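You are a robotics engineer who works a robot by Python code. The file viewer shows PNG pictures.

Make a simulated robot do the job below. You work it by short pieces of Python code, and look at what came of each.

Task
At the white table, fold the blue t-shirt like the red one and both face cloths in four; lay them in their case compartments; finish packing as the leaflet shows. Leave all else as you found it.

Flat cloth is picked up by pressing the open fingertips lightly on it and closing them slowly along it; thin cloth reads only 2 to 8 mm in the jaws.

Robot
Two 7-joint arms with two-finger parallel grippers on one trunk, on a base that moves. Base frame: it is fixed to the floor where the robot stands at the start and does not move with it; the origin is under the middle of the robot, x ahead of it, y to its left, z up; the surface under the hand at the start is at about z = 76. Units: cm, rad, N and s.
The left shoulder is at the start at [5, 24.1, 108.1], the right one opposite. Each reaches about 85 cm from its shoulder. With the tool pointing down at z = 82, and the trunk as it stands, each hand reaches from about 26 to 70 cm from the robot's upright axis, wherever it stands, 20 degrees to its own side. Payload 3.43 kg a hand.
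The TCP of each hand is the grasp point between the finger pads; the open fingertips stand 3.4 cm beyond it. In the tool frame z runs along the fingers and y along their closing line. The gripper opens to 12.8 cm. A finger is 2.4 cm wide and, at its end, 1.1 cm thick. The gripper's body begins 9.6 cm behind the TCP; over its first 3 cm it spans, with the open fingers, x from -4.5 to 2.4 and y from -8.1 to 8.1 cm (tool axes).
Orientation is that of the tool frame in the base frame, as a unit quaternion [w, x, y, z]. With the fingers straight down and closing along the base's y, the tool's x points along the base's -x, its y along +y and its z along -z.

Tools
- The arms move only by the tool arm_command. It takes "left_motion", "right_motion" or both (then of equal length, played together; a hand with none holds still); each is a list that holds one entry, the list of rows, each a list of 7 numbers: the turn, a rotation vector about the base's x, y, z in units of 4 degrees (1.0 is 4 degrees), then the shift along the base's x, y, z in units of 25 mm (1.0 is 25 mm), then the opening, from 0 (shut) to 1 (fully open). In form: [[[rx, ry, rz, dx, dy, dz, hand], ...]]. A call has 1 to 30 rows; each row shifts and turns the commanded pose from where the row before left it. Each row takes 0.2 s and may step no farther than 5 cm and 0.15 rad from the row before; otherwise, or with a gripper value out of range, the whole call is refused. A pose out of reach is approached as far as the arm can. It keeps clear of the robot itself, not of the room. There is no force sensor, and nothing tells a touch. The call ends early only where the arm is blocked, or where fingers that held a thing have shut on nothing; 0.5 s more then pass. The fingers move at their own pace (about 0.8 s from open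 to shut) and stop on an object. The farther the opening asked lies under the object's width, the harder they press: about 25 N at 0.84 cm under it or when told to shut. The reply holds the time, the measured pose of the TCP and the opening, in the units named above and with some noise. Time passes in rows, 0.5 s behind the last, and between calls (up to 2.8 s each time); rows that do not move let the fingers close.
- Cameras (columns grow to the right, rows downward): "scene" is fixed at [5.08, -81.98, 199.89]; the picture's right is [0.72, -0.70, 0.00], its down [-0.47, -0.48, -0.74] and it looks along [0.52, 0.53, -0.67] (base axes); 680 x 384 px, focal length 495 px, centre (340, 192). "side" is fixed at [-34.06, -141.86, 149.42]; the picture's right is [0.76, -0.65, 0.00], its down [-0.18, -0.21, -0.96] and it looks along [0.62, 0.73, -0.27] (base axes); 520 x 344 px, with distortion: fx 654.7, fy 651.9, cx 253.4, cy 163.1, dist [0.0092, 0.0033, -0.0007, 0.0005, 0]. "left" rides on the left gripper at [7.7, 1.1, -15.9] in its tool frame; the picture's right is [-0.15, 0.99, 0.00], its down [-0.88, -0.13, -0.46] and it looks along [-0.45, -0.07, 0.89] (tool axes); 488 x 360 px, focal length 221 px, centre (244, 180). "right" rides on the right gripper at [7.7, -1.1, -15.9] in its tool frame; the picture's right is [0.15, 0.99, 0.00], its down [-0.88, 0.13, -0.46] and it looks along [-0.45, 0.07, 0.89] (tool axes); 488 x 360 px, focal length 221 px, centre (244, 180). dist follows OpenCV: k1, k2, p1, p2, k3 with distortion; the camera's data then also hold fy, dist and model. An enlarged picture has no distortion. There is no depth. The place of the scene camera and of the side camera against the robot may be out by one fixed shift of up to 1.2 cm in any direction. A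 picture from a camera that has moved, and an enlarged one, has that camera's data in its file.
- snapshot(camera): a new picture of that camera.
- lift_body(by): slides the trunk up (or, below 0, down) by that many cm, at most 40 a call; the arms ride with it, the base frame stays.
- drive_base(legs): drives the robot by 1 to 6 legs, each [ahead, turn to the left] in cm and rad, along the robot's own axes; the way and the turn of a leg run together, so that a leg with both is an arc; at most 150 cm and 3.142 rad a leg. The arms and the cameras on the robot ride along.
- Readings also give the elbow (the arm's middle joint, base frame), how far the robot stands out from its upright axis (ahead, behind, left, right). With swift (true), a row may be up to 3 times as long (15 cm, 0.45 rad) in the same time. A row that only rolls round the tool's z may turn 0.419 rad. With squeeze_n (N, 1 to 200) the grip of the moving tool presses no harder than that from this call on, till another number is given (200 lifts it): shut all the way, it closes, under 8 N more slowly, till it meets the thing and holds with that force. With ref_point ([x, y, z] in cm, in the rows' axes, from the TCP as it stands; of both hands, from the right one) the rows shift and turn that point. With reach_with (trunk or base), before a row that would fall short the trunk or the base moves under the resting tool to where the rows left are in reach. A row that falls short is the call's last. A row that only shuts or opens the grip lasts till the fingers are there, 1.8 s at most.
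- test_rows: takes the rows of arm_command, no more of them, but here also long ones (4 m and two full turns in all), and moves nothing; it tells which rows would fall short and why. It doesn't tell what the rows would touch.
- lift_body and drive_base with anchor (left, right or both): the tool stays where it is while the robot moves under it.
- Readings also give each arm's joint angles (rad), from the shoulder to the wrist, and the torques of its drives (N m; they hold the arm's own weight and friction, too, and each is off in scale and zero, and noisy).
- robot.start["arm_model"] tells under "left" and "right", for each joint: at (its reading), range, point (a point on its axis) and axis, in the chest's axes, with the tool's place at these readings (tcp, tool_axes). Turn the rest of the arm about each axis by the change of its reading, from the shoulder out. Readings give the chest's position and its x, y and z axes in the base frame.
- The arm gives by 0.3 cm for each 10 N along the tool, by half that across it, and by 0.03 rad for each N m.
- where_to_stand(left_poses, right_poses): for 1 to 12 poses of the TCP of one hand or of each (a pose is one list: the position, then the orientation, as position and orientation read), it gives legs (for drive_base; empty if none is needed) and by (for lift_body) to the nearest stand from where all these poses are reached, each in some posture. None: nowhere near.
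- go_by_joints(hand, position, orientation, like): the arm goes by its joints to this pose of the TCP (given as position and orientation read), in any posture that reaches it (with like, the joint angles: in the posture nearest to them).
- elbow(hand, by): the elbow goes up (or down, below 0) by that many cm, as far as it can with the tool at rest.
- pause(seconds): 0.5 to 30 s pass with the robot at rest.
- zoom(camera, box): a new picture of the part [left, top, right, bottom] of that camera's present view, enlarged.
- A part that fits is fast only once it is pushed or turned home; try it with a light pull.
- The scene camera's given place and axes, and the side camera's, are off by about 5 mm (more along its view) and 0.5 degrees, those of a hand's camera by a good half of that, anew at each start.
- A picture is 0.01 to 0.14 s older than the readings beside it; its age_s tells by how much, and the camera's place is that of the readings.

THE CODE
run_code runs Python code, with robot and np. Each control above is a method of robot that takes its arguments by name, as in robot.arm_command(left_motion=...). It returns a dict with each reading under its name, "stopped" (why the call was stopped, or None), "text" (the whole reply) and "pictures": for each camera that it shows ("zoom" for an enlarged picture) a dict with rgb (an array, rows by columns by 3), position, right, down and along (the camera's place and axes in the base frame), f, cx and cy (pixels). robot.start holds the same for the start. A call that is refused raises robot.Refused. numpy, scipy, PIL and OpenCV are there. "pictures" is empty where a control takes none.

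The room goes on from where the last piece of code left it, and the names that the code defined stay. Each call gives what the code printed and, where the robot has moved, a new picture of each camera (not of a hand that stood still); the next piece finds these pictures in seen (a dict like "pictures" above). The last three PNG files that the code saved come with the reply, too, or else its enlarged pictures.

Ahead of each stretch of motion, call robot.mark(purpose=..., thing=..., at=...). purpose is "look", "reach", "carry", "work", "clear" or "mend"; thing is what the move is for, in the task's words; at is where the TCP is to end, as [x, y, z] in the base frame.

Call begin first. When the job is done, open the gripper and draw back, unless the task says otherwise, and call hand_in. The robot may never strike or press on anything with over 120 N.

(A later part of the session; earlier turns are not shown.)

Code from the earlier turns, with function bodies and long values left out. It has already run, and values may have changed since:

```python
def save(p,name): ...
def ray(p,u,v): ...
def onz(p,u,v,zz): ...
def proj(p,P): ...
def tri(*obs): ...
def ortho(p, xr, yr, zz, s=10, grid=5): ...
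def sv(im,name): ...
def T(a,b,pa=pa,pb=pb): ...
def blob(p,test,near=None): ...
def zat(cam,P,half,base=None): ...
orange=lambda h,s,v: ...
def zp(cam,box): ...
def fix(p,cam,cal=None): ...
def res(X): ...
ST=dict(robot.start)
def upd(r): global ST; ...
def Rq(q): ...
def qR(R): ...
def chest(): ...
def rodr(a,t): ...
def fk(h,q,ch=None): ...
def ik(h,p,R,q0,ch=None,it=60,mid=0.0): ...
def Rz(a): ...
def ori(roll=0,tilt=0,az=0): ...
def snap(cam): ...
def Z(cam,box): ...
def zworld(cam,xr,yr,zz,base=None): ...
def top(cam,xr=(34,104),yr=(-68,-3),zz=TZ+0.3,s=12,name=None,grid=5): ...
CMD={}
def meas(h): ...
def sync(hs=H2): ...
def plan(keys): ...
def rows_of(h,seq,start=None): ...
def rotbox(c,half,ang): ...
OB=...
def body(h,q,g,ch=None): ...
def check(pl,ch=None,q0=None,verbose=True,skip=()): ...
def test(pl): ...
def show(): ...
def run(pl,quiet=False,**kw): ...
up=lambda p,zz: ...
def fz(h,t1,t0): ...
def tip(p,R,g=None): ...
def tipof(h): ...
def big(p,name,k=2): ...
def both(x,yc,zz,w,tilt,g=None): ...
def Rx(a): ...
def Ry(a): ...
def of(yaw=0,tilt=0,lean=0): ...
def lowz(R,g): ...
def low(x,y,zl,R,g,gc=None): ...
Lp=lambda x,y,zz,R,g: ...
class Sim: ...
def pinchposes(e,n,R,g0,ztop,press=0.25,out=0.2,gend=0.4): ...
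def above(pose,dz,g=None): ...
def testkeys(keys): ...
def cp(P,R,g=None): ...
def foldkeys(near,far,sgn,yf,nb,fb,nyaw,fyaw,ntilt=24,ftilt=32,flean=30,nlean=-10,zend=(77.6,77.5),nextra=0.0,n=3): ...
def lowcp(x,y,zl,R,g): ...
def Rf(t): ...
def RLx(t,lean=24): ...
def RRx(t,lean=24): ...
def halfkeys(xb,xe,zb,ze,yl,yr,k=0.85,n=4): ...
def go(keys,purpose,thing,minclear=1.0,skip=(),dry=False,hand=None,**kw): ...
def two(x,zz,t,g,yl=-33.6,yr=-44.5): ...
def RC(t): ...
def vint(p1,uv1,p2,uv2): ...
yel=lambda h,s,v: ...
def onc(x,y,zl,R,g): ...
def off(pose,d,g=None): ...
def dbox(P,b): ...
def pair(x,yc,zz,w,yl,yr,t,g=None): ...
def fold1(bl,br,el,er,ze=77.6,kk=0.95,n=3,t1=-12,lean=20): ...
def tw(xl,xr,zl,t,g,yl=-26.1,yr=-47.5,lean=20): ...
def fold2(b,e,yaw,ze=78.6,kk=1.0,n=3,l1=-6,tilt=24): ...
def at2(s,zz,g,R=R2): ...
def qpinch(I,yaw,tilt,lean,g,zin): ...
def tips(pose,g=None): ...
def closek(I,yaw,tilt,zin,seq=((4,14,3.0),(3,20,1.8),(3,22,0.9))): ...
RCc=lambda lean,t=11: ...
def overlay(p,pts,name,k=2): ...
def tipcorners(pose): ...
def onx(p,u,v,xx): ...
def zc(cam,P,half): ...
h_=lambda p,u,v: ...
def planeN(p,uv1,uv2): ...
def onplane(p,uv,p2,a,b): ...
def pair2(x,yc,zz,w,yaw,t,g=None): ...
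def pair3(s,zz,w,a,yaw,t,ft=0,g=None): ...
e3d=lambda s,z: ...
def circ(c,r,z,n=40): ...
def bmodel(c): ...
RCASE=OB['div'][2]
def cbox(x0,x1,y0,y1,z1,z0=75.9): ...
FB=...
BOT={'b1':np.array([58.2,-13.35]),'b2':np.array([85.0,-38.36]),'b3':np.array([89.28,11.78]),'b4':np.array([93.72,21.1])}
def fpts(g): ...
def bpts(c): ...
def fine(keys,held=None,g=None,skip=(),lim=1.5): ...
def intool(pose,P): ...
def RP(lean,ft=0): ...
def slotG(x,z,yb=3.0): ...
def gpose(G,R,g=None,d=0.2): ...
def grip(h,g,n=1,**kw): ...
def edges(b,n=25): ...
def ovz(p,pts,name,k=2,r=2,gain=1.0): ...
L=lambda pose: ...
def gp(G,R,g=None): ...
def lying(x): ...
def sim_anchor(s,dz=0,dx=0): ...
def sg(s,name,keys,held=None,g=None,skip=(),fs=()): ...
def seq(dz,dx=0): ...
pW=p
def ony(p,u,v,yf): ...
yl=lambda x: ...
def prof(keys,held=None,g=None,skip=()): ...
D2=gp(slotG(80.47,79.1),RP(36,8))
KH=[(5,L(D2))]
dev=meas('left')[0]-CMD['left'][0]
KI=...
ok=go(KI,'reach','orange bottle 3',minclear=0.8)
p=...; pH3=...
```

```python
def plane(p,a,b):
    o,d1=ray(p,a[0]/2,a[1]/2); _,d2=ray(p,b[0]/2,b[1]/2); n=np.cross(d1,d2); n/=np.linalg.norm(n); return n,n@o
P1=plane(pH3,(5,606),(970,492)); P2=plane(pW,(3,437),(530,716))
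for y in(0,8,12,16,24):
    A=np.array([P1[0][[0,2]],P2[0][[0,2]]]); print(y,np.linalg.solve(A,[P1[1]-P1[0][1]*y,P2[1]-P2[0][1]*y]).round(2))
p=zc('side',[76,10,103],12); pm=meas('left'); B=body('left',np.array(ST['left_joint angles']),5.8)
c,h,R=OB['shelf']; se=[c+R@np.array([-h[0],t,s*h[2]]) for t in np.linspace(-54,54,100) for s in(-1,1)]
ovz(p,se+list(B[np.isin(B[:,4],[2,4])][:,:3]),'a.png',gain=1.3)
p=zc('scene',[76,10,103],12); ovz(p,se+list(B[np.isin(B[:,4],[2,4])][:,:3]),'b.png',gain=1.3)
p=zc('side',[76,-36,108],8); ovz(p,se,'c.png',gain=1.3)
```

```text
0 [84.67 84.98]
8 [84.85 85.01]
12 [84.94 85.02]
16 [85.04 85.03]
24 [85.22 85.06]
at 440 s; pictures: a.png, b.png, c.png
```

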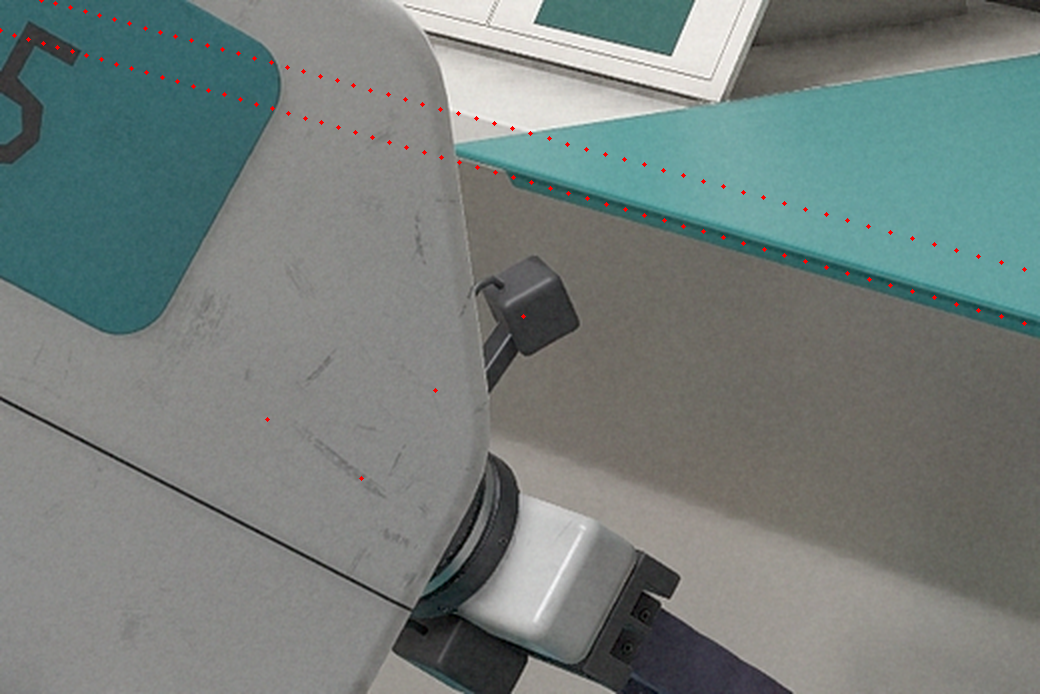

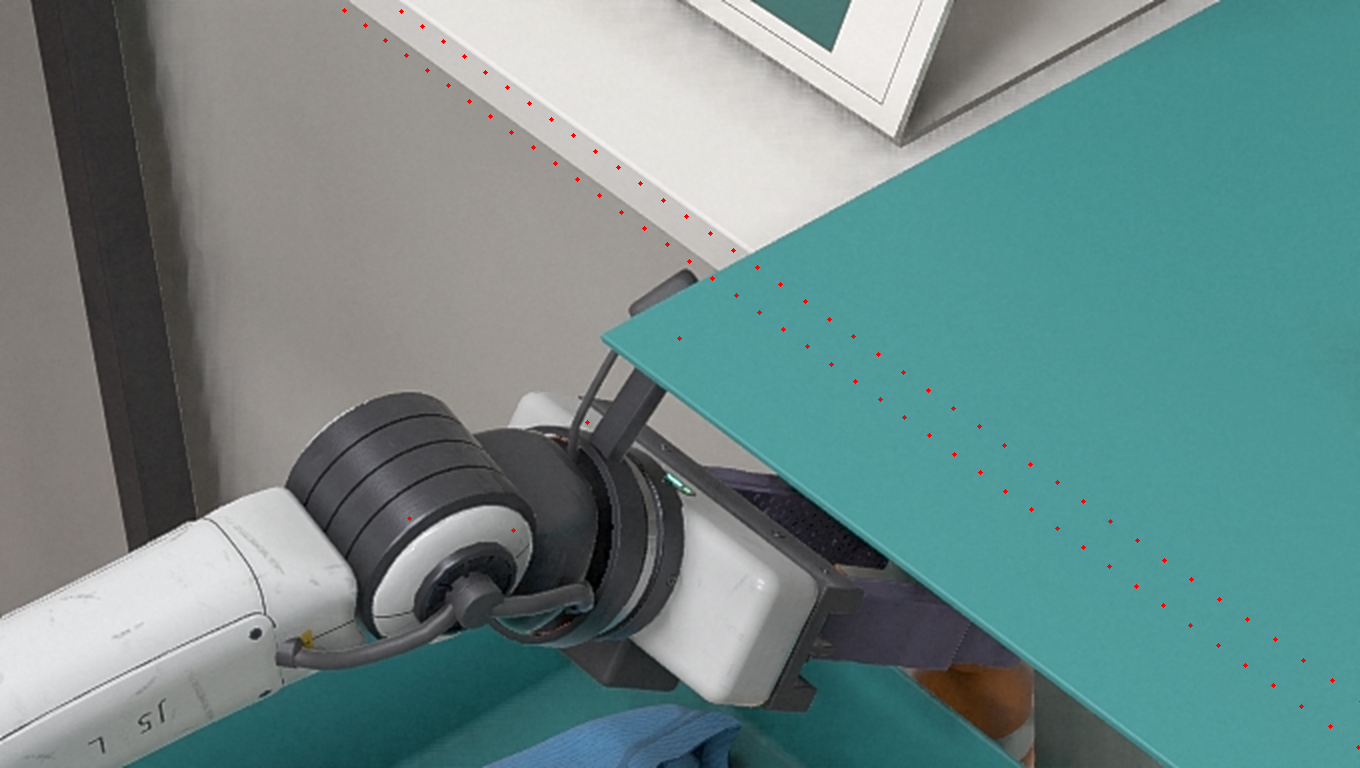

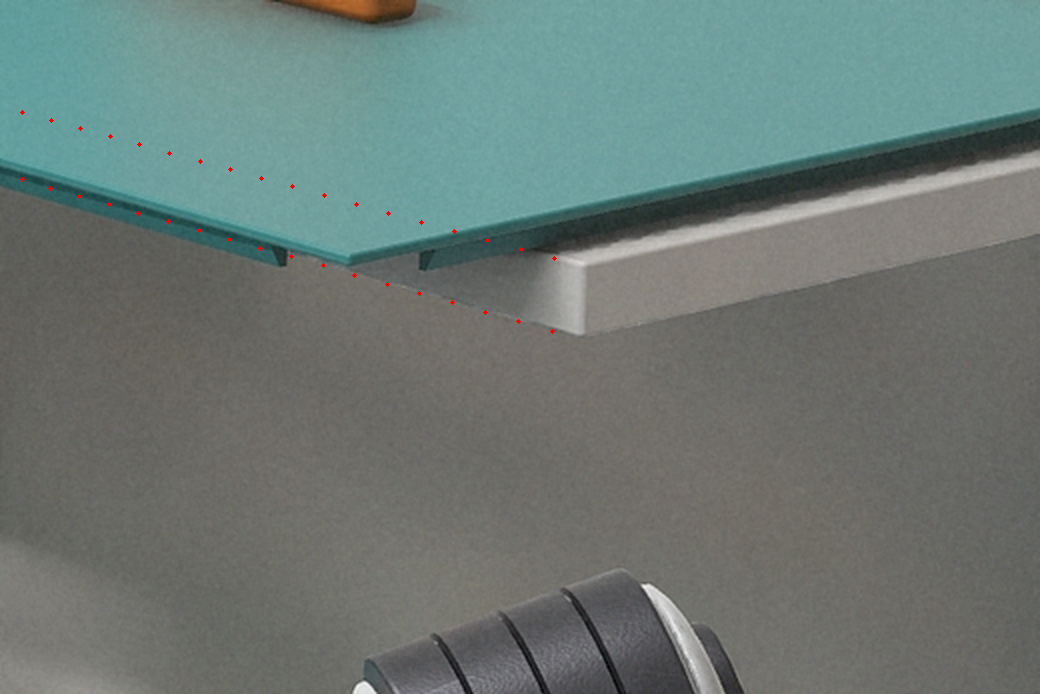

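```python
c,h,R=FB['wF']; FB['wF']=(np.array([84.94-0.18-(12-c[1])*0.02356,c[1],80.45]),np.array([0.18,h[1],4.55]),R)
for k in('wR','wN','wL'): c,h,R=FB[k]; FB[k]=(np.array([c[0],c[1],80.45]),np.array([h[0],h[1],4.55]),R)
for k in('d1','d2','d3'): c,h,R=FB[k]; FB[k]=(np.array([c[0],c[1],76.9]),np.array([h[0],h[1],1.0]),R)
BOT['b3']=np.array([89.36,11.8]); OB['b3']=(np.array([*BOT['b3'],79.8]),OB['b3'][1],None)
def gq(G,R,g=None,sx=0.6): return gp(np.array(G,float)+sx*R[:,0],R,g)
Y=-1.35
G3=gq([*BOT['b3'],79.15],of(Y,29),5.7)
KJ=[(4,L(gq([89.5,11.8,82.7],of(Y,44),5.8))),(5,L(G3))]
prof(KJ,skip=('b3',))
H3=intool(G3,bpts(BOT['b3']))
with Sim() as s:
    s.go(KJ,skip=('b3',))
    KK=[(3,L(gq([89.5,11.8,81.6],of(Y,40),0))),(3,L(gq([89.7,11.7,85],of(Y,55)))),(3,L(gq([89.0,11.2,89.2],of(Y,70)@Rz(0)))),(11,L(gq([81.5,7,88.6],RP(8,58)))),(8,L(gq([76.5,0.5,85.3],RP(38,22)))),(3,L(gq(slotG(75.3,82.8),RP(37,5))))]
    prof(KK,H3,4.3,skip=('b3',)); s.go(KK,skip=('b3',))
    D3=gq(slotG(75.27,79.3,2.6),RP(33,0)); prof([(5,L(D3))],H3,4.3,skip=('b3',)); fine([(5,L(D3))],H3,4.3,skip=('b3',))
```

```text
0 [89.1 11.8 85.1] top 2.7 cam [(1.49, 'wF')] step 0.8 0.044 q2,4,6 [1.08 1.24 0.74] e0.0
1 [89.5 11.8 84.5] top 2.9 cam [(1.37, 'wF')] step 0.7 0.044 q2,4,6 [1.04 1.18 0.78] e0.0
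2 [89.8 11.8 83.8] top 3.1 cam [(1.26, 'wF')] step 0.7 0.044 q2,4,6 [1.   1.11 0.82] e0.0
3 [89.9 11.8 83.1] top 2.8 wrist [(1.09, 'wF')] step 0.6 0.044 q2,4,6 [0.96 1.05 0.87] e0.0
4 [90.  11.8 82.4] top 2.0 wrist [(0.92, 'wF')] step 0.6 0.052 q2,4,6 [0.91 0.97 0.92] e0.0
5 [90.  11.8 81.7] top 1.5 wrist [(0.77, 'wF')] step 0.6 0.052 q2,4,6 [0.86 0.89 0.98] e0.0
6 [90.  11.8 80.9] top 1.2 wrist [(0.66, 'wF')] step 0.7 0.052 q2,4,6 [0.81 0.8  1.04] e0.0
7 [90.  11.8 80.2] top 1.1 wrist [(0.58, 'wF')] step 0.7 0.052 q2,4,6 [0.75 0.69 1.1 ] e0.0
8 [89.9 11.8 79.4] top 1.1 wrist [(0.44, 'wF')] step 0.7 0.052 q2,4,6 [0.69 0.56 1.17] e0.0
left max step 0.8 cm 0.052 rad q [ 1.9   0.69 -2.01  0.56 -1.15  1.17 -0.19] elbow [48.  6. 99.]
near: {('left', 'shelf'): (1.1, 7, 'wrist'), ('left', 'caseF'): (0.4, 8, 'finger')}
0 [89.9 11.8 80.2] top 1.2 wrist [(0.45, 'wF'), (0.62, 'table')] step 0.7 0.064 q2,4,6 [0.77 0.73 1.08] e0.0
1 [89.9 11.8 81.1] top 1.5 wrist [(0.5, 'wF'), (1.34, 'table')] step 0.7 0.064 q2,4,6 [0.84 0.85 1.  ] e0.0
2 [90.  11.8 82. ] top 2.0 wrist [(0.73, 'wF'), (2.12, 'wF')] step 0.8 0.064 q2,4,6 [0.9  0.95 0.93] e0.0
3 [90.  11.8 83.1] top 3.2 wrist [(1.03, 'wF'), (2.12, 'wF')] step 0.9 0.087 q2,4,6 [0.97 1.07 0.84] e0.0
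4 [90.1 11.7 84.2] top 3.3 cam [(1.52, 'wF'), (2.13, 'wF')] step 1.0 0.087 q2,4,6 [1.03 1.17 0.74] e0.0
5 [90.  11.7 85.5] top 3.0 cam [(2.14, 'wF'), (2.16, 'wF')] step 1.1 0.087 q2,4,6 [1.08 1.26 0.65] e0.0
6 [89.9 11.6 87.1] top 2.5 cam [(3.11, 'wF'), (2.66, 'wF')] step 1.4 0.087 q2,4,6 [1.13 1.34 0.58] e0.0
7 [89.6 11.4 88.8] top 2.1 cam [(4.23, 'wF'), (3.34, 'wF')] step 1.5 0.087 q2,4,6 [1.18 1.41 0.5 ] e0.0
8 [89.2 11.2 89.8] top 3.1 cam [(4.74, 'wF'), (3.66, 'wF')] step 0.9 0.087 q2,4,6 [1.23 1.48 0.42] e0.0
9 [88.6 10.9 89.7] top 3.1 cam [(4.07, 'wF'), (3.22, 'wF')] step 0.6 0.146 q2,4,6 [1.24 1.5  0.45] e0.0
10 [88.  10.6 89.6] top 3.4 cam [(3.37, 'wF'), (2.64, 'wF')] step 0.7 0.146 q2,4,6 [1.24 1.52 0.49] e0.0
11 [87.3 10.3 89.5] top 3.8 cam [(2.63, 'wF'), (2.05, 'wF')] step 0.8 0.146 q2,4,6 [1.25 1.54 0.53] e0.0
12 [86.6  9.9 89.4] top 4.5 cam [(1.9, 'wF'), (1.52, 'wF')] step 0.8 0.146 q2,4,6 [1.25 1.57 0.58] e0.0
13 [85.8  9.5 89.3] top 5.2 cam [(1.45, 'wF'), (0.85, 'wF')] step 0.9 0.146 q2,4,6 [1.26 1.61 0.63] e0.0
14 [85.   9.  89.1] top 5.8 cam [(1.44, 'wF'), (0.39, 'wF')] step 0.9 0.146 q2,4,6 [1.26 1.65 0.67] e0.0
15 [84.2  8.6 89. ] top 6.6 cam [(1.98, 'wF'), (0.26, 'wF')] step 0.9 0.146 q2,4,6 [1.27 1.68 0.72] e0.0
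16 [83.5  8.  88.9] top 7.2 wrist [(2.51, 'wF'), (0.29, 'wF')] step 0.9 0.146 q2,4,6 [1.27 1.72 0.76] e0.0
17 [82.8  7.5 88.8] top 7.3 wrist [(3.06, 'wF'), (0.48, 'wF')] step 0.9 0.146 q2,4,6 [1.26 1.76 0.81] e0.0
18 [82.1  7.  88.7] top 7.5 wrist [(3.55, 'wF'), (0.73, 'wF')] step 0.9 0.146 q2,4,6 [1.26 1.8  0.85] e0.0
19 [81.6  6.4 88.6] top 7.7 body [(4.03, 'wF'), (1.04, 'wF')] step 0.8 0.146 q2,4,6 [1.25 1.84 0.89] e0.0
20 [80.9  5.8 88.2] top 6.6 wrist [(4.62, 'wF'), (1.24, 'wF')] step 0.9 0.102 q2,4,6 [1.17 1.84 1.  ] e0.0
21 [80.3  5.  87.9] top 5.4 wrist [(4.58, 's4'), (1.61, 'wF')] step 1.1 0.102 q2,4,6 [1.08 1.83 1.1 ] e0.0
22 [79.6  4.1 87.4] top 4.2 wrist [(4.14, 's4'), (2.05, 'wF')] step 1.3 0.102 q2,4,6 [0.99 1.8  1.2 ] e0.0
23 [79.   3.1 87. ] top 3.0 wrist [(4.02, 's4'), (2.59, 'wF')] step 1.3 0.102 q2,4,6 [0.89 1.77 1.29] e0.0
24 [78.3  2.1 86.5] top 2.0 wrist [(4.05, 'wF'), (3.15, 's4')] step 1.3 0.102 q2,4,6 [0.8  1.73 1.37] e0.0
25 [77.7  1.2 86. ] top 1.2 wrist [(3.94, 'wF'), (2.47, 's4')] step 1.2 0.102 q2,4,6 [0.7  1.67 1.44] e0.0
26 [77.2  0.5 85.5] top 0.8 wrist [(4.04, 'wF'), (2.08, 's4')] step 1.1 0.102 q2,4,6 [0.62 1.61 1.52] e0.0
27 [76.6  0.  85. ] top 1.2 wrist [(3.34, 'wR'), (1.9, 's4')] step 0.9 0.102 q2,4,6 [0.54 1.53 1.58] e0.0
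28 [76.2 -0.4 84.2] top 1.1 wrist [(2.87, 'wR'), (1.48, 's4')] step 0.8 0.099 q2,4,6 [0.5  1.46 1.62] e0.0
29 [75.7 -0.8 83.4] top 0.7 wrist [(2.24, 's4'), (1.14, 's4')] step 0.9 0.099 q2,4,6 [0.46 1.37 1.66] e0.0
30 [75.3 -1.1 82.4] top 0.5 wrist [(1.15, 's4'), (1.08, 's4')] step 0.9 0.099 q2,4,6 [0.42 1.29 1.71] e0.0
left max step 1.5 cm 0.146 rad q [ 2.19  0.42 -2.26  1.29 -1.49  1.71 -0.94] elbow [ 48.  -1. 108.]
near: {('left', 'shelf'): (0.5, 30, 'wrist'), ('left', 'caseF'): (0.4, 0, 'finger'), ('left', 'lid'): (0.8, 26, 'wrist'), ('left', 'caseR'): (2.3, 30, 'finger')}
0 [75.3 -1.2 81.7] top 0.8 wrist [(0.41, 's4'), (0.93, 's4')] step 0.7 0.022 q2,4,6 [0.42 1.27 1.7 ] e0.0
1 [75.3 -1.2 81. ] top 1.2 wrist [(-0.16, 's4'), (0.93, 's4')] step 0.7 0.022 q2,4,6 [0.42 1.26 1.7 ] e0.0
2 [75.3 -1.3 80.4] top 1.6 wrist [(-0.13, 's4'), (0.95, 's4')] step 0.7 0.022 q2,4,6 [0.42 1.25 1.7 ] e0.0
3 [75.3 -1.4 79.7] top 2.1 wrist [(-0.1, 's4'), (0.42, 'floor')] step 0.7 0.022 q2,4,6 [0.42 1.23 1.7 ] e0.0
4 [75.2 -1.5 79. ] top 2.6 wrist [(-0.23, 's4'), (-0.22, 'floor')] step 0.7 0.022 q2,4,6 [0.42 1.21 1.7 ] e0.0
  fine: {('hand', 's4'): (-0.23, 4), ('held', 's4'): (0.93, 1), ('hand', 'wR'): (0.25, 4), ('hand', 'd2'): (0.27, 4), ('held', 'long'): (1.01, 4), ('held', 'd2'): (0.73, 4), ('held', 'd3'): (0.74, 4), ('held', 'floor'): (-0.22, 4), ('hand', 'd3'): (0.27, 4), ('held', 'wR'): (1.43, 4), ('held', 'table'): (0.15, 4)}
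at 440 s; pictures: none, as the robot has not moved
```

```python
def lmodel(x,yb=3.0):
    P=[]
    for s,r in((0.35,2.17),(4.9,2.17),(6.4,1.5),(7.75,1.5)):
        c=np.array([63.,0])+RCASE[:2,:2]@np.array([x-63,yb-s])
        for a in np.linspace(0,2*np.pi,20,endpoint=False): P.append(np.array([*c,78.55])+r*(np.cos(a)*RCASE[:,0]+np.sin(a)*np.array([0,0,1])))
    return P
p=zc('scene',[72,-1,79],10); pts=sum([edges(FB[k],30) for k in('main','long','d1','d2','d3','wR','wF')],[])
ovz(p,lmodel(63.6)+lmodel(80.6)+pts,'a.png',gain=1.3)
```

```text
at 440 s; pictures: a.png
```

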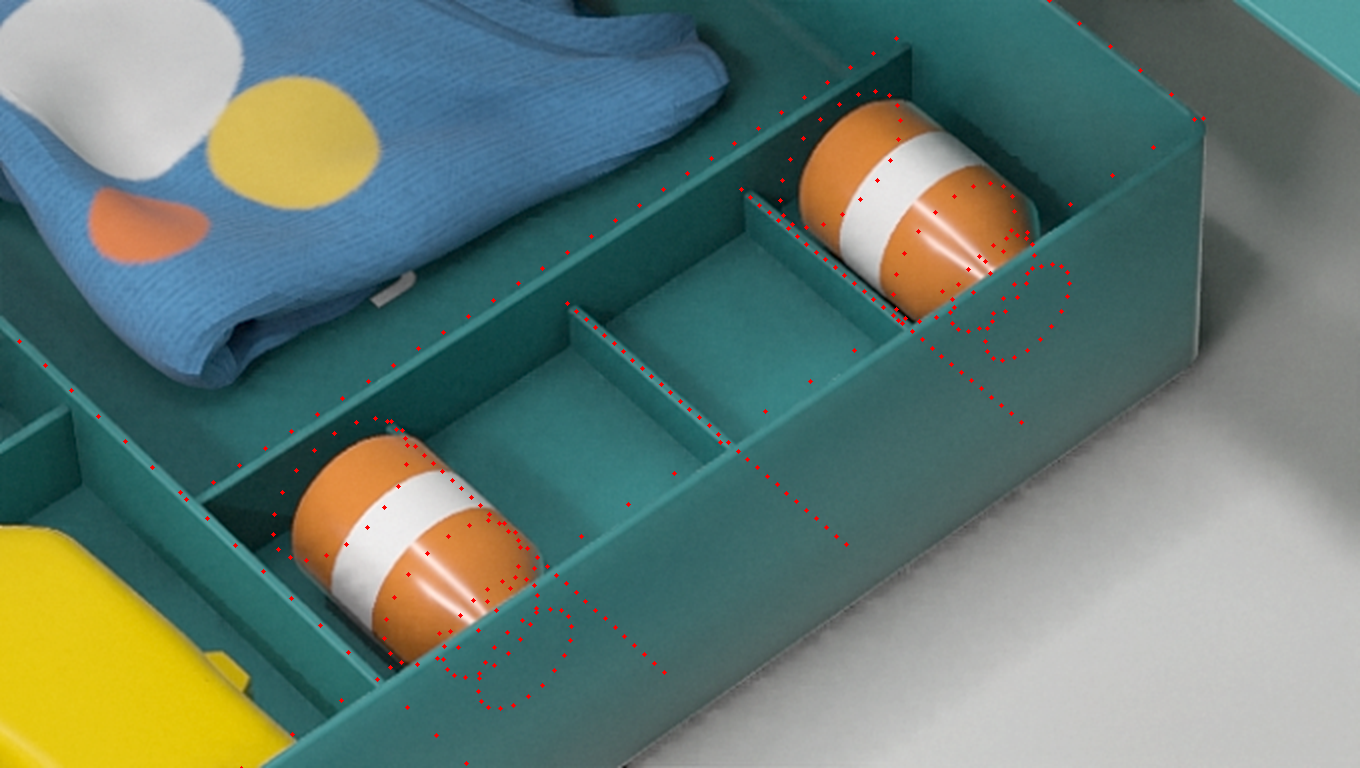

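```python
FB['s4']=lying(80.75); FB['s1']=lying(63.7)
ok=go(KJ,'reach','orange bottle 3',skip=('b3',),minclear=0.2)
p=Z('left',[150,90,350,238]); ovz(p,bmodel(BOT['b3'])[::2]+edges(FB['wF'],60),'a.png',gain=1.4)
p=zc('side',[80,10,96],18); big(p,'b.png',2)
```

```text
left max step 0.8 cm 0.052 rad q [ 1.9   0.69 -2.01  0.56 -1.15  1.17 -0.19] elbow [48.  6. 99.]
near: {('left', 'shelf'): (1.1, 7, 'wrist'), ('left', 'caseF'): (0.4, 8, 'finger')}
left [88.42 11.87 82.15] dev [ 0.09  0.05 -0.09] rot dev 0.003 gap 5.84 elb [47.9, 5.5, 99.2] 
   q [1.888, 0.681, -1.988, 0.546, -1.169, 1.176, -0.195] tq [15.69, -2.88, 3.33, -1.41, -0.01, -0.74, -0.05]
right [ 58.1  -61.97  87.99] dev [ 0.    0.   -0.05] rot dev 0.000 gap 4.13 elb [35.3, -87.2, 102.1] 
   q [2.253, 1.086, -1.679, 2.15, -1.337, 1.628, 1.047] tq [8.49, -3.04, 3.64, -2.59, -0.37, -0.09, -0.12]
t 442.6 chest [18.2, -36.38, 92.06]
at 443 s; pictures: scene, left, side, a.png, b.png
```

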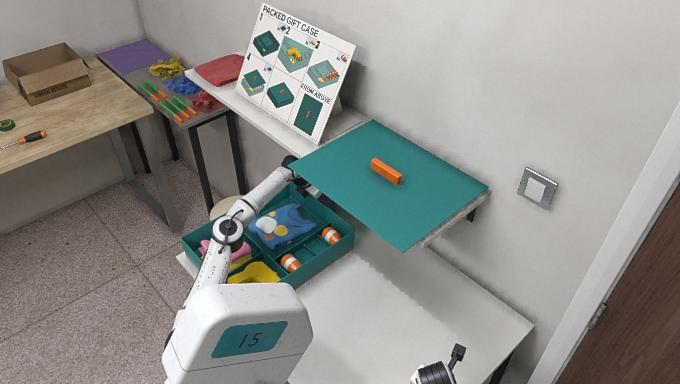

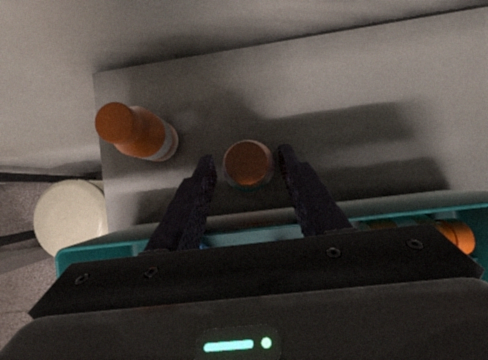

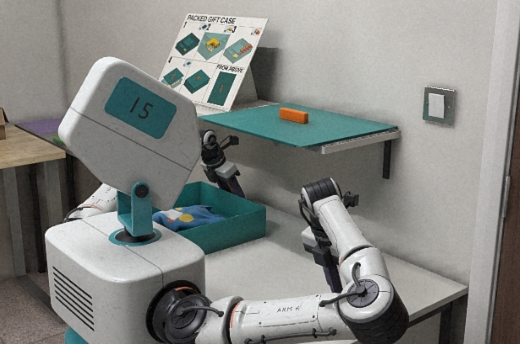

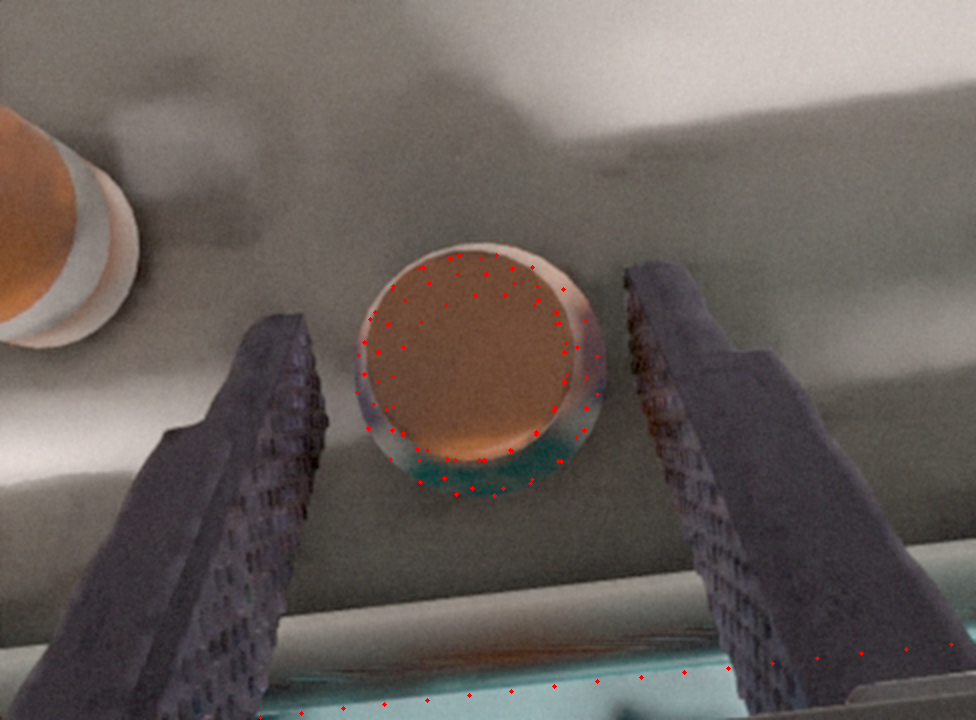

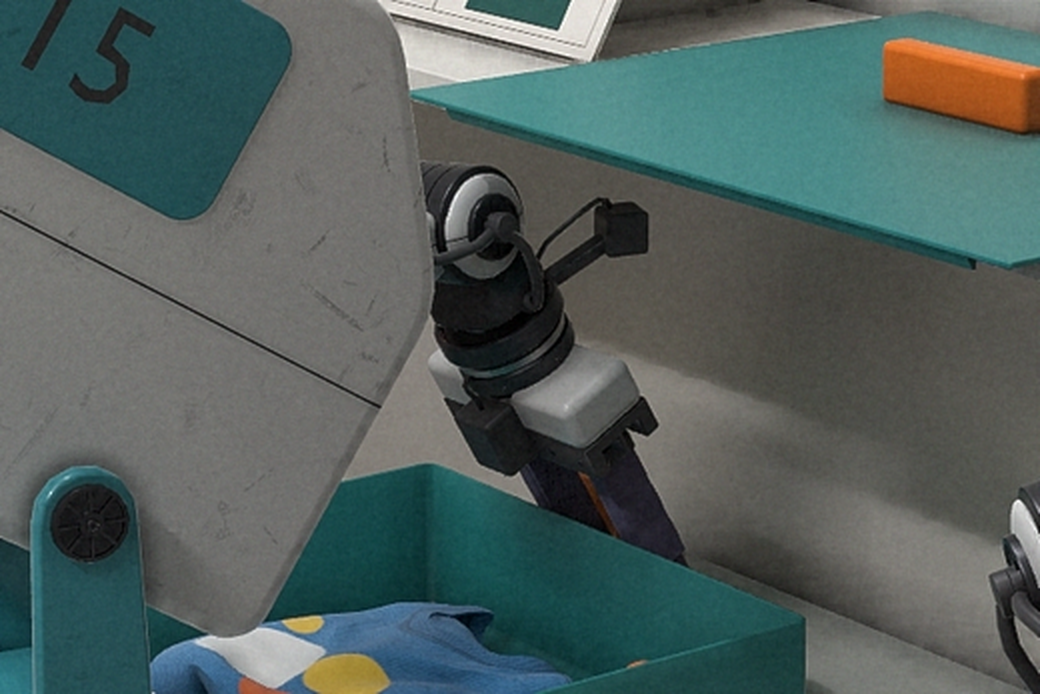

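```python
grip('left',0,squeeze_n=12)
BOT['b3']=np.array([89.45,11.8]); H3=intool(meas('left'),bpts(BOT['b3']))
p=Z('left',[150,90,350,238]); ovz(p,bmodel(BOT['b3'])[::2],'a.png',gain=1.4)
KK=[(3,L(gq([89.6,11.8,81.5],of(Y,40),0))),(3,L(gq([89.7,11.7,85],of(Y,55)))),(3,L(gq([89.0,11.2,89.4],of(Y,70)))),(11,L(gq([81,7,89.5],RP(8,58)))),(8,L(gq([76,0.8,84.8],RP(39,25)))),(3,L(gq(slotG(75.05,82.5,2.8),RP(41,9))))]
prof(KK,H3,4.3,skip=('b3',))
```

```text
None gap 4.27
0 [90.  11.8 80.2] top 1.3 wrist [(0.45, 'wF'), (0.65, 'table')] step 0.6 0.064 q2,4,6 [0.77 0.72 1.09] e0.0
1 [90.  11.8 81. ] top 1.6 wrist [(0.53, 'wF'), (1.34, 'table')] step 0.7 0.064 q2,4,6 [0.84 0.85 1.01] e0.0
2 [90.1 11.8 81.9] top 2.1 wrist [(0.73, 'wF'), (2.14, 'table')] step 0.8 0.064 q2,4,6 [0.9  0.95 0.94] e0.0
3 [90.1 11.8 83. ] top 3.2 wrist [(1.03, 'wF'), (2.19, 'wF')] step 0.9 0.087 q2,4,6 [0.97 1.07 0.84] e0.0
4 [90.1 11.7 84.2] top 3.3 cam [(1.5, 'wF'), (2.15, 'wF')] step 1.0 0.087 q2,4,6 [1.03 1.17 0.75] e0.0
5 [90.  11.7 85.5] top 3.0 cam [(2.14, 'wF'), (2.15, 'wF')] step 1.1 0.087 q2,4,6 [1.09 1.26 0.66] e0.0
6 [89.9 11.6 87.2] top 2.4 cam [(3.16, 'wF'), (2.68, 'wF')] step 1.5 0.087 q2,4,6 [1.14 1.34 0.59] e0.0
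7 [89.6 11.4 89. ] top 2.0 cam [(4.37, 'wF'), (3.42, 'wF')] step 1.6 0.087 q2,4,6 [1.19 1.41 0.51] e0.0
8 [89.2 11.2 90. ] top 2.9 cam [(4.93, 'wF'), (3.81, 'wF')] step 0.9 0.087 q2,4,6 [1.24 1.48 0.43] e0.0
9 [88.6 10.9 89.9] top 2.9 cam [(4.27, 'wF'), (3.34, 'wF')] step 0.6 0.146 q2,4,6 [1.24 1.5  0.47] e0.0
10 [88.  10.6 89.8] top 3.2 cam [(3.58, 'wF'), (2.73, 'wF')] step 0.7 0.146 q2,4,6 [1.25 1.52 0.51] e0.0
11 [87.2 10.3 89.8] top 3.6 cam [(2.87, 'wF'), (2.19, 'wF')] step 0.8 0.146 q2,4,6 [1.25 1.55 0.55] e0.0
12 [86.4  9.9 89.7] top 4.3 cam [(2.19, 'wF'), (1.52, 'wF')] step 0.9 0.146 q2,4,6 [1.26 1.58 0.6 ] e0.0
13 [85.6  9.5 89.7] top 4.8 cam [(1.85, 'wF'), (0.96, 'wF')] step 0.9 0.146 q2,4,6 [1.27 1.61 0.65] e0.0
14 [84.7  9.  89.6] top 5.3 cam [(1.98, 'wF'), (0.76, 'wF')] step 1.0 0.146 q2,4,6 [1.28 1.65 0.7 ] e0.0
15 [83.9  8.5 89.6] top 6.1 cam [(2.55, 'wF'), (0.79, 'wF')] step 1.0 0.146 q2,4,6 [1.28 1.69 0.75] e0.0
16 [83.1  8.  89.5] top 7.0 cam [(3.2, 'wF'), (0.98, 'wF')] step 1.0 0.146 q2,4,6 [1.28 1.73 0.8 ] e0.0
17 [82.3  7.5 89.5] top 7.2 wrist [(3.77, 'wF'), (1.28, 'wF')] step 0.9 0.146 q2,4,6 [1.28 1.77 0.84] e0.0
18 [81.6  7.  89.5] top 6.9 body [(4.39, 'wF'), (1.67, 'wF')] step 0.9 0.146 q2,4,6 [1.27 1.81 0.89] e0.0
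19 [81.1  6.4 89.5] top 6.9 body [(4.87, 'wF'), (2.08, 'wF')] step 0.9 0.146 q2,4,6 [1.26 1.85 0.93] e0.0
20 [80.4  5.9 89.2] top 6.1 body [(5.41, 'wF'), (2.33, 'wF')] step 0.9 0.098 q2,4,6 [1.19 1.85 1.04] e0.0
21 [79.7  5.2 88.7] top 5.6 wrist [(5.46, 's4'), (2.59, 'wF')] step 1.1 0.098 q2,4,6 [1.11 1.85 1.14] e0.0
22 [79.   4.3 88.1] top 4.7 wrist [(4.96, 's4'), (2.94, 'wF')] step 1.3 0.098 q2,4,6 [1.03 1.84 1.23] e0.0
23 [78.4  3.4 87.4] top 3.8 wrist [(4.66, 's4'), (3.35, 'wF')] step 1.3 0.098 q2,4,6 [0.94 1.81 1.32] e0.0
24 [77.7  2.5 86.6] top 3.1 wrist [(4.57, 's4'), (3.5, 's4')] step 1.4 0.098 q2,4,6 [0.84 1.78 1.4 ] e0.0
25 [77.2  1.7 85.9] top 2.5 wrist [(4.39, 's4'), (2.65, 's4')] step 1.3 0.098 q2,4,6 [0.75 1.74 1.47] e0.0
26 [76.6  0.9 85.1] top 2.3 wrist [(4.03, 'wR'), (2.09, 's4')] step 1.2 0.098 q2,4,6 [0.66 1.68 1.54] e0.0
27 [76.1  0.3 84.5] top 2.5 wrist [(2.93, 'wR'), (1.86, 's4')] step 1.1 0.098 q2,4,6 [0.58 1.61 1.6 ] e0.0
28 [75.8 -0.3 83.7] top 2.6 wrist [(2.25, 'wR'), (1.55, 's4')] step 1.0 0.094 q2,4,6 [0.53 1.54 1.64] e0.0
29 [75.4 -0.8 82.9] top 2.9 wrist [(1.56, 'wR'), (1.39, 's4')] step 0.9 0.094 q2,4,6 [0.48 1.47 1.68] e0.0
30 [75.1 -1.2 82.1] top 2.6 wrist [(0.91, 'wR'), (1.44, 's4')] step 0.9 0.094 q2,4,6 [0.44 1.39 1.72] e0.0
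at 444 s; pictures: scene, left, side, a.png
```

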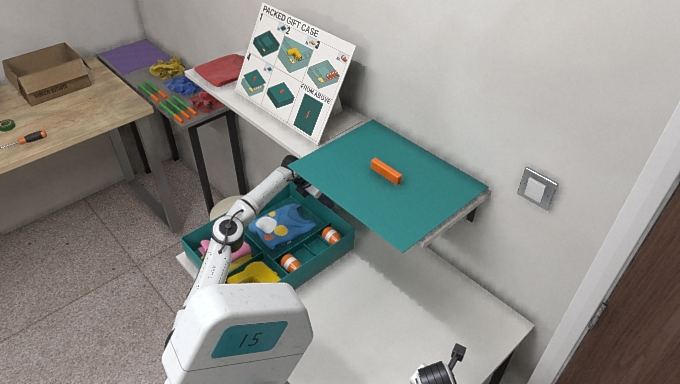

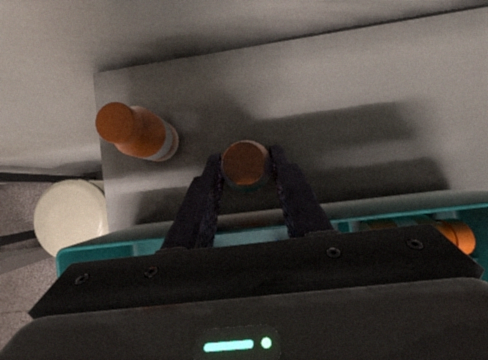

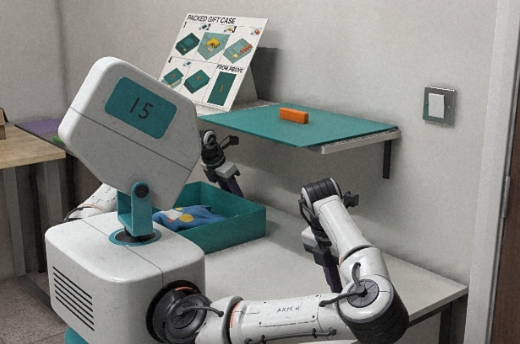

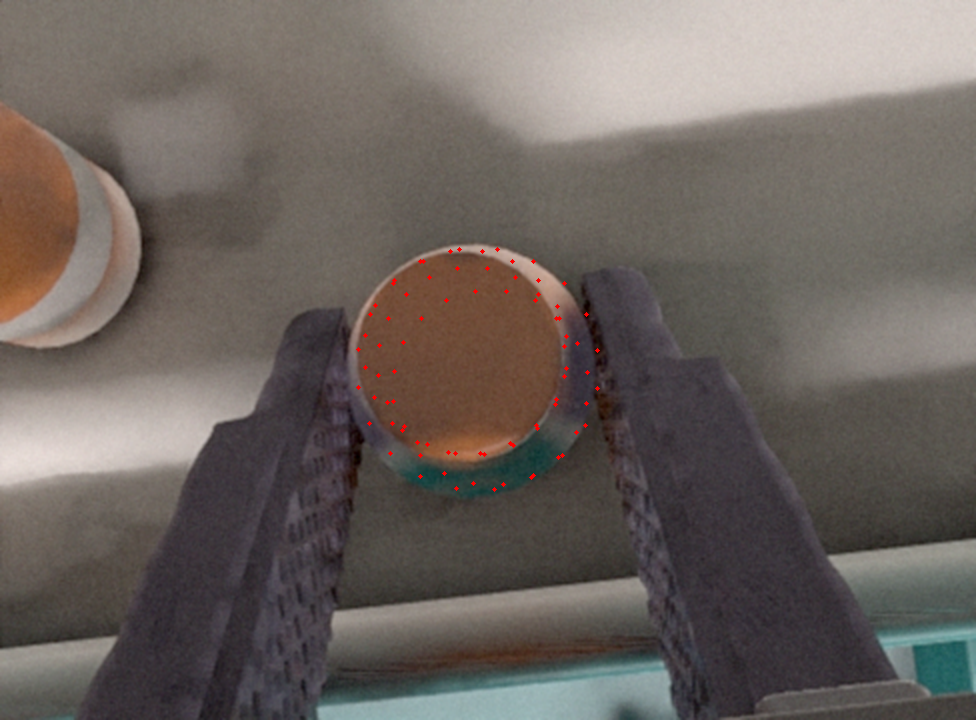

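```python
KK=[(3,L(gq([89.65,11.8,81.6],of(Y,40),0))),(3,L(gq([89.7,11.7,85],of(Y,55)))),(3,L(gq([88.9,11.2,89.7],of(Y,70)))),(11,L(gq([81,7,90.0],RP(8,58)))),(7,L(gq([76,0.8,84.9],RP(39,25)))),(3,L(gq(slotG(75.05,82.6,2.8),RP(40,8))))]
fine(KK,H3,4.3,skip=('b3','table'),lim=2)
ok=go(KK,'carry','orange bottle 3',skip=('b3',),minclear=0.3)
OB.pop('b3',None)
p=Z('left',[150,90,350,238]); pm=meas('left'); pts=sum([edges(FB[k],40) for k in('long','d1','d2','d3','wR','wF')],[])
ovz(p,pts+list((pm[0]+H3@pm[1].T)[-48:]),'a.png',gain=1.8)
```

```text
fine: {('hand', 'wF'): (0.51, 0), ('held', 'wF'): (1.23, 14), ('held', 's4'): (1.43, 28), ('hand', 'wR'): (1.15, 29), ('held', 'wR'): (1.49, 29), ('held', 'long'): (1.94, 28), ('hand', 's4'): (1.07, 29)}
left max step 1.7 cm 0.146 rad q [ 2.18  0.44 -2.24  1.37 -1.56  1.72 -0.84] elbow [ 48.  -1. 108.]
near: {('left', 'shelf'): (1.2, 0, 'wrist'), ('left', 'caseF'): (0.5, 0, 'finger'), ('left', 'lid'): (2.2, 25, 'wrist'), ('left', 'caseR'): (1.6, 29, 'finger')}
left [74.77 -3.26 84.55] dev [ 0.08  0.03 -0.1 ] rot dev 0.006 gap 4.26 elb [48.2, -0.4, 106.7] 
   q [2.145, 0.457, -2.18, 1.365, -1.613, 1.758, -0.841] tq [14.91, -1.44, 4.64, -3.08, -0.87, 0.22, -0.06]
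right [ 58.11 -61.97  87.99] dev [ 0.01  0.   -0.05] rot dev 0.002 gap 4.13 elb [35.3, -87.2, 102.2] 
   q [2.253, 1.086, -1.681, 2.152, -1.339, 1.628, 1.049] tq [8.3, -2.66, 3.6, -2.59, -0.36, -0.15, -0.17]
t 450.6 chest [18.2, -36.38, 92.14]
at 451 s; pictures: scene, left, side, a.png
```

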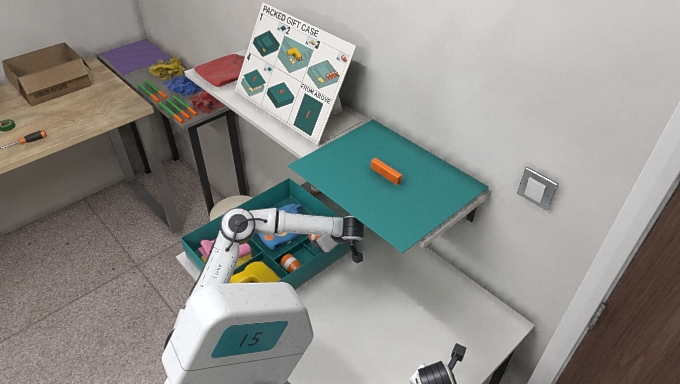

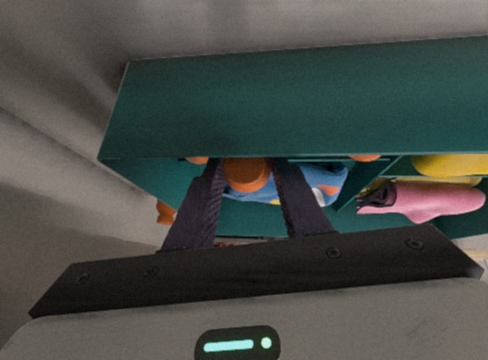

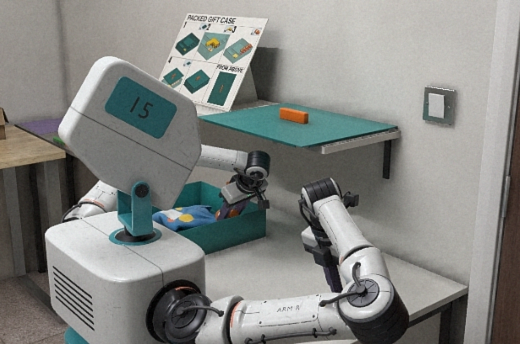

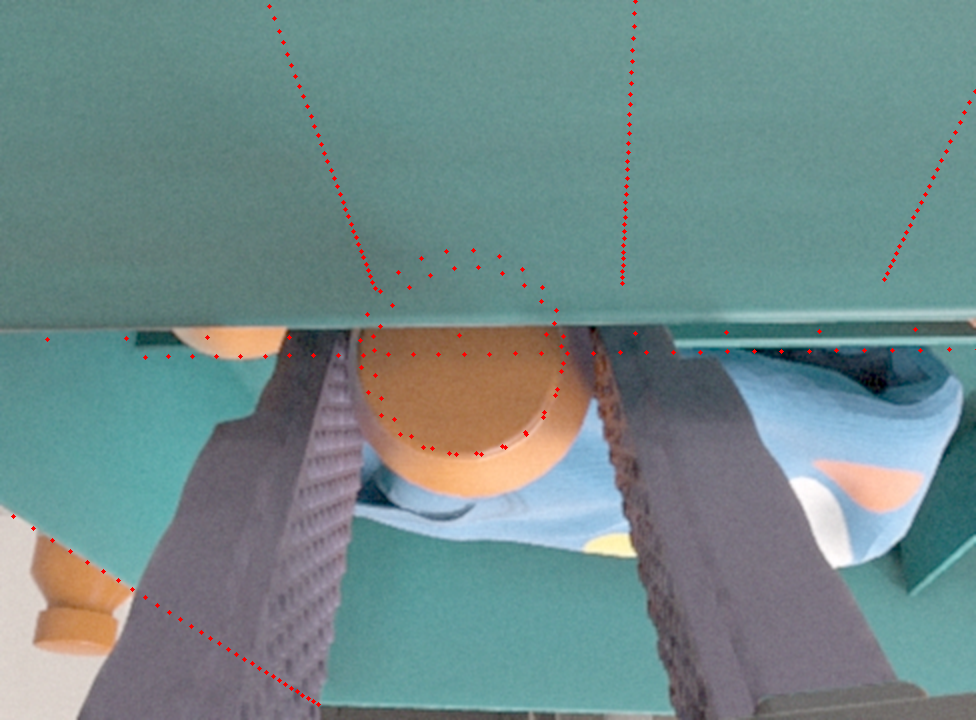

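```python
D3=gq(slotG(75.02,79.3,2.85),RP(34,0))
K=[(2,L(gq(slotG(75.02,81.4,2.85),RP(36,2)))),(4,L(D3))]
fine(K,H3,4.3,skip=('table',))
ok=go(K,'carry','orange bottle 3',minclear=-0.5)
dev=meas('left')[0]-CMD['left'][0]
if ok and np.abs(dev).max()<0.4:
    CMD['left']=(D3[0],D3[1],4.9)
    KR3=[(3,L((None,None,None))),(1,L(off(D3,[0,0,0.3]))),(3,L(gq(slotG(75.1,82.8,3.2),RP(39,8),4.9)))]
    fine(KR3)
    ok=go(KR3,'clear','orange bottle 3',minclear=-0.5)
p=Z('left',[150,90,350,238]); ovz(p,[[0,0,0]],'a.png',gain=1.6)
p=zc('scene',[74,-1,80],9); big(p,'c.png',2)
```

```text
fine: {('hand', 'wR'): (0.35, 5), ('hand', 's4'): (-0.23, 5), ('held', 's4'): (1.37, 0), ('held', 'd2'): (0.43, 5), ('held', 'long'): (0.84, 5), ('held', 'floor'): (-0.2, 5), ('hand', 'd2'): (0.42, 5), ('hand', 'd3'): (0.23, 5), ('held', 'd3'): (1.06, 5)}
left max step 0.5 cm 0.063 rad q [ 2.07  0.46 -2.16  1.23 -1.53  1.75 -0.99] elbow [ 49.  -0. 105.]
near: {('left', 'shelf'): (1.3, 1, 'wrist'), ('left', 'lid'): (2.8, 0, 'fore'), ('left', 'caseR'): (0.5, 5, 'finger')}
left [75.03 -2.86 81.85] dev [0.08 0.16 0.23] rot dev 0.006 gap 4.26 elb [49.3, -0.4, 104.7] 
   q [2.065, 0.459, -2.152, 1.23, -1.536, 1.756, -0.991] tq [12.28, -1.84, 3.71, -2.18, -0.2, -0.27, -0.06]
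right [ 58.07 -62.    88.01] dev [-0.03 -0.03 -0.03] rot dev 0.000 gap 4.13 elb [35.3, -87.2, 102.2] 
   q [2.253, 1.087, -1.681, 2.152, -1.339, 1.628, 1.049] tq [8.21, -3.46, 3.63, -2.65, -0.41, -0.15, -0.13]
t 452.1 chest [18.16, -36.41, 92.16]
  fine: {('hand', 'wR'): (0.35, 0), ('hand', 'd2'): (0.3, 0), ('hand', 'd3'): (0.27, 0), ('hand', 's4'): (-0.28, 2)}
left max step 1.4 cm 0.055 rad q [ 2.15  0.48 -2.17  1.36 -1.61  1.75 -0.86] elbow [ 48.   0. 107.]
near: {('left', 'shelf'): (1.6, 6, 'wrist'), ('left', 'caseR'): (0.5, 2, 'finger'), ('left', 'lid'): (2.6, 6, 'fore'), ('left', 'div2'): (4.0, 4, 'finger')}
left [74.76 -2.77 84.86] dev [ 0.02  0.09 -0.03] rot dev 0.003 gap 4.86 elb [47.8, -0.0, 107.0] 
   q [2.166, 0.471, -2.194, 1.365, -1.593, 1.74, -0.859] tq [14.25, -1.26, 4.27, -2.95, -0.79, 0.11, -0.06]
right [ 58.09 -61.99  87.98] dev [-0.01 -0.02 -0.06] rot dev 0.000 gap 4.13 elb [35.3, -87.2, 102.1] 
   q [2.253, 1.086, -1.679, 2.15, -1.337, 1.63, 1.047] tq [9.08, -3.76, 4.07, -2.92, -0.25, -0.02, -0.14]
t 454.1 chest [18.18, -36.39, 92.05]
at 454 s; pictures: scene, left, side, a.png, c.png
```

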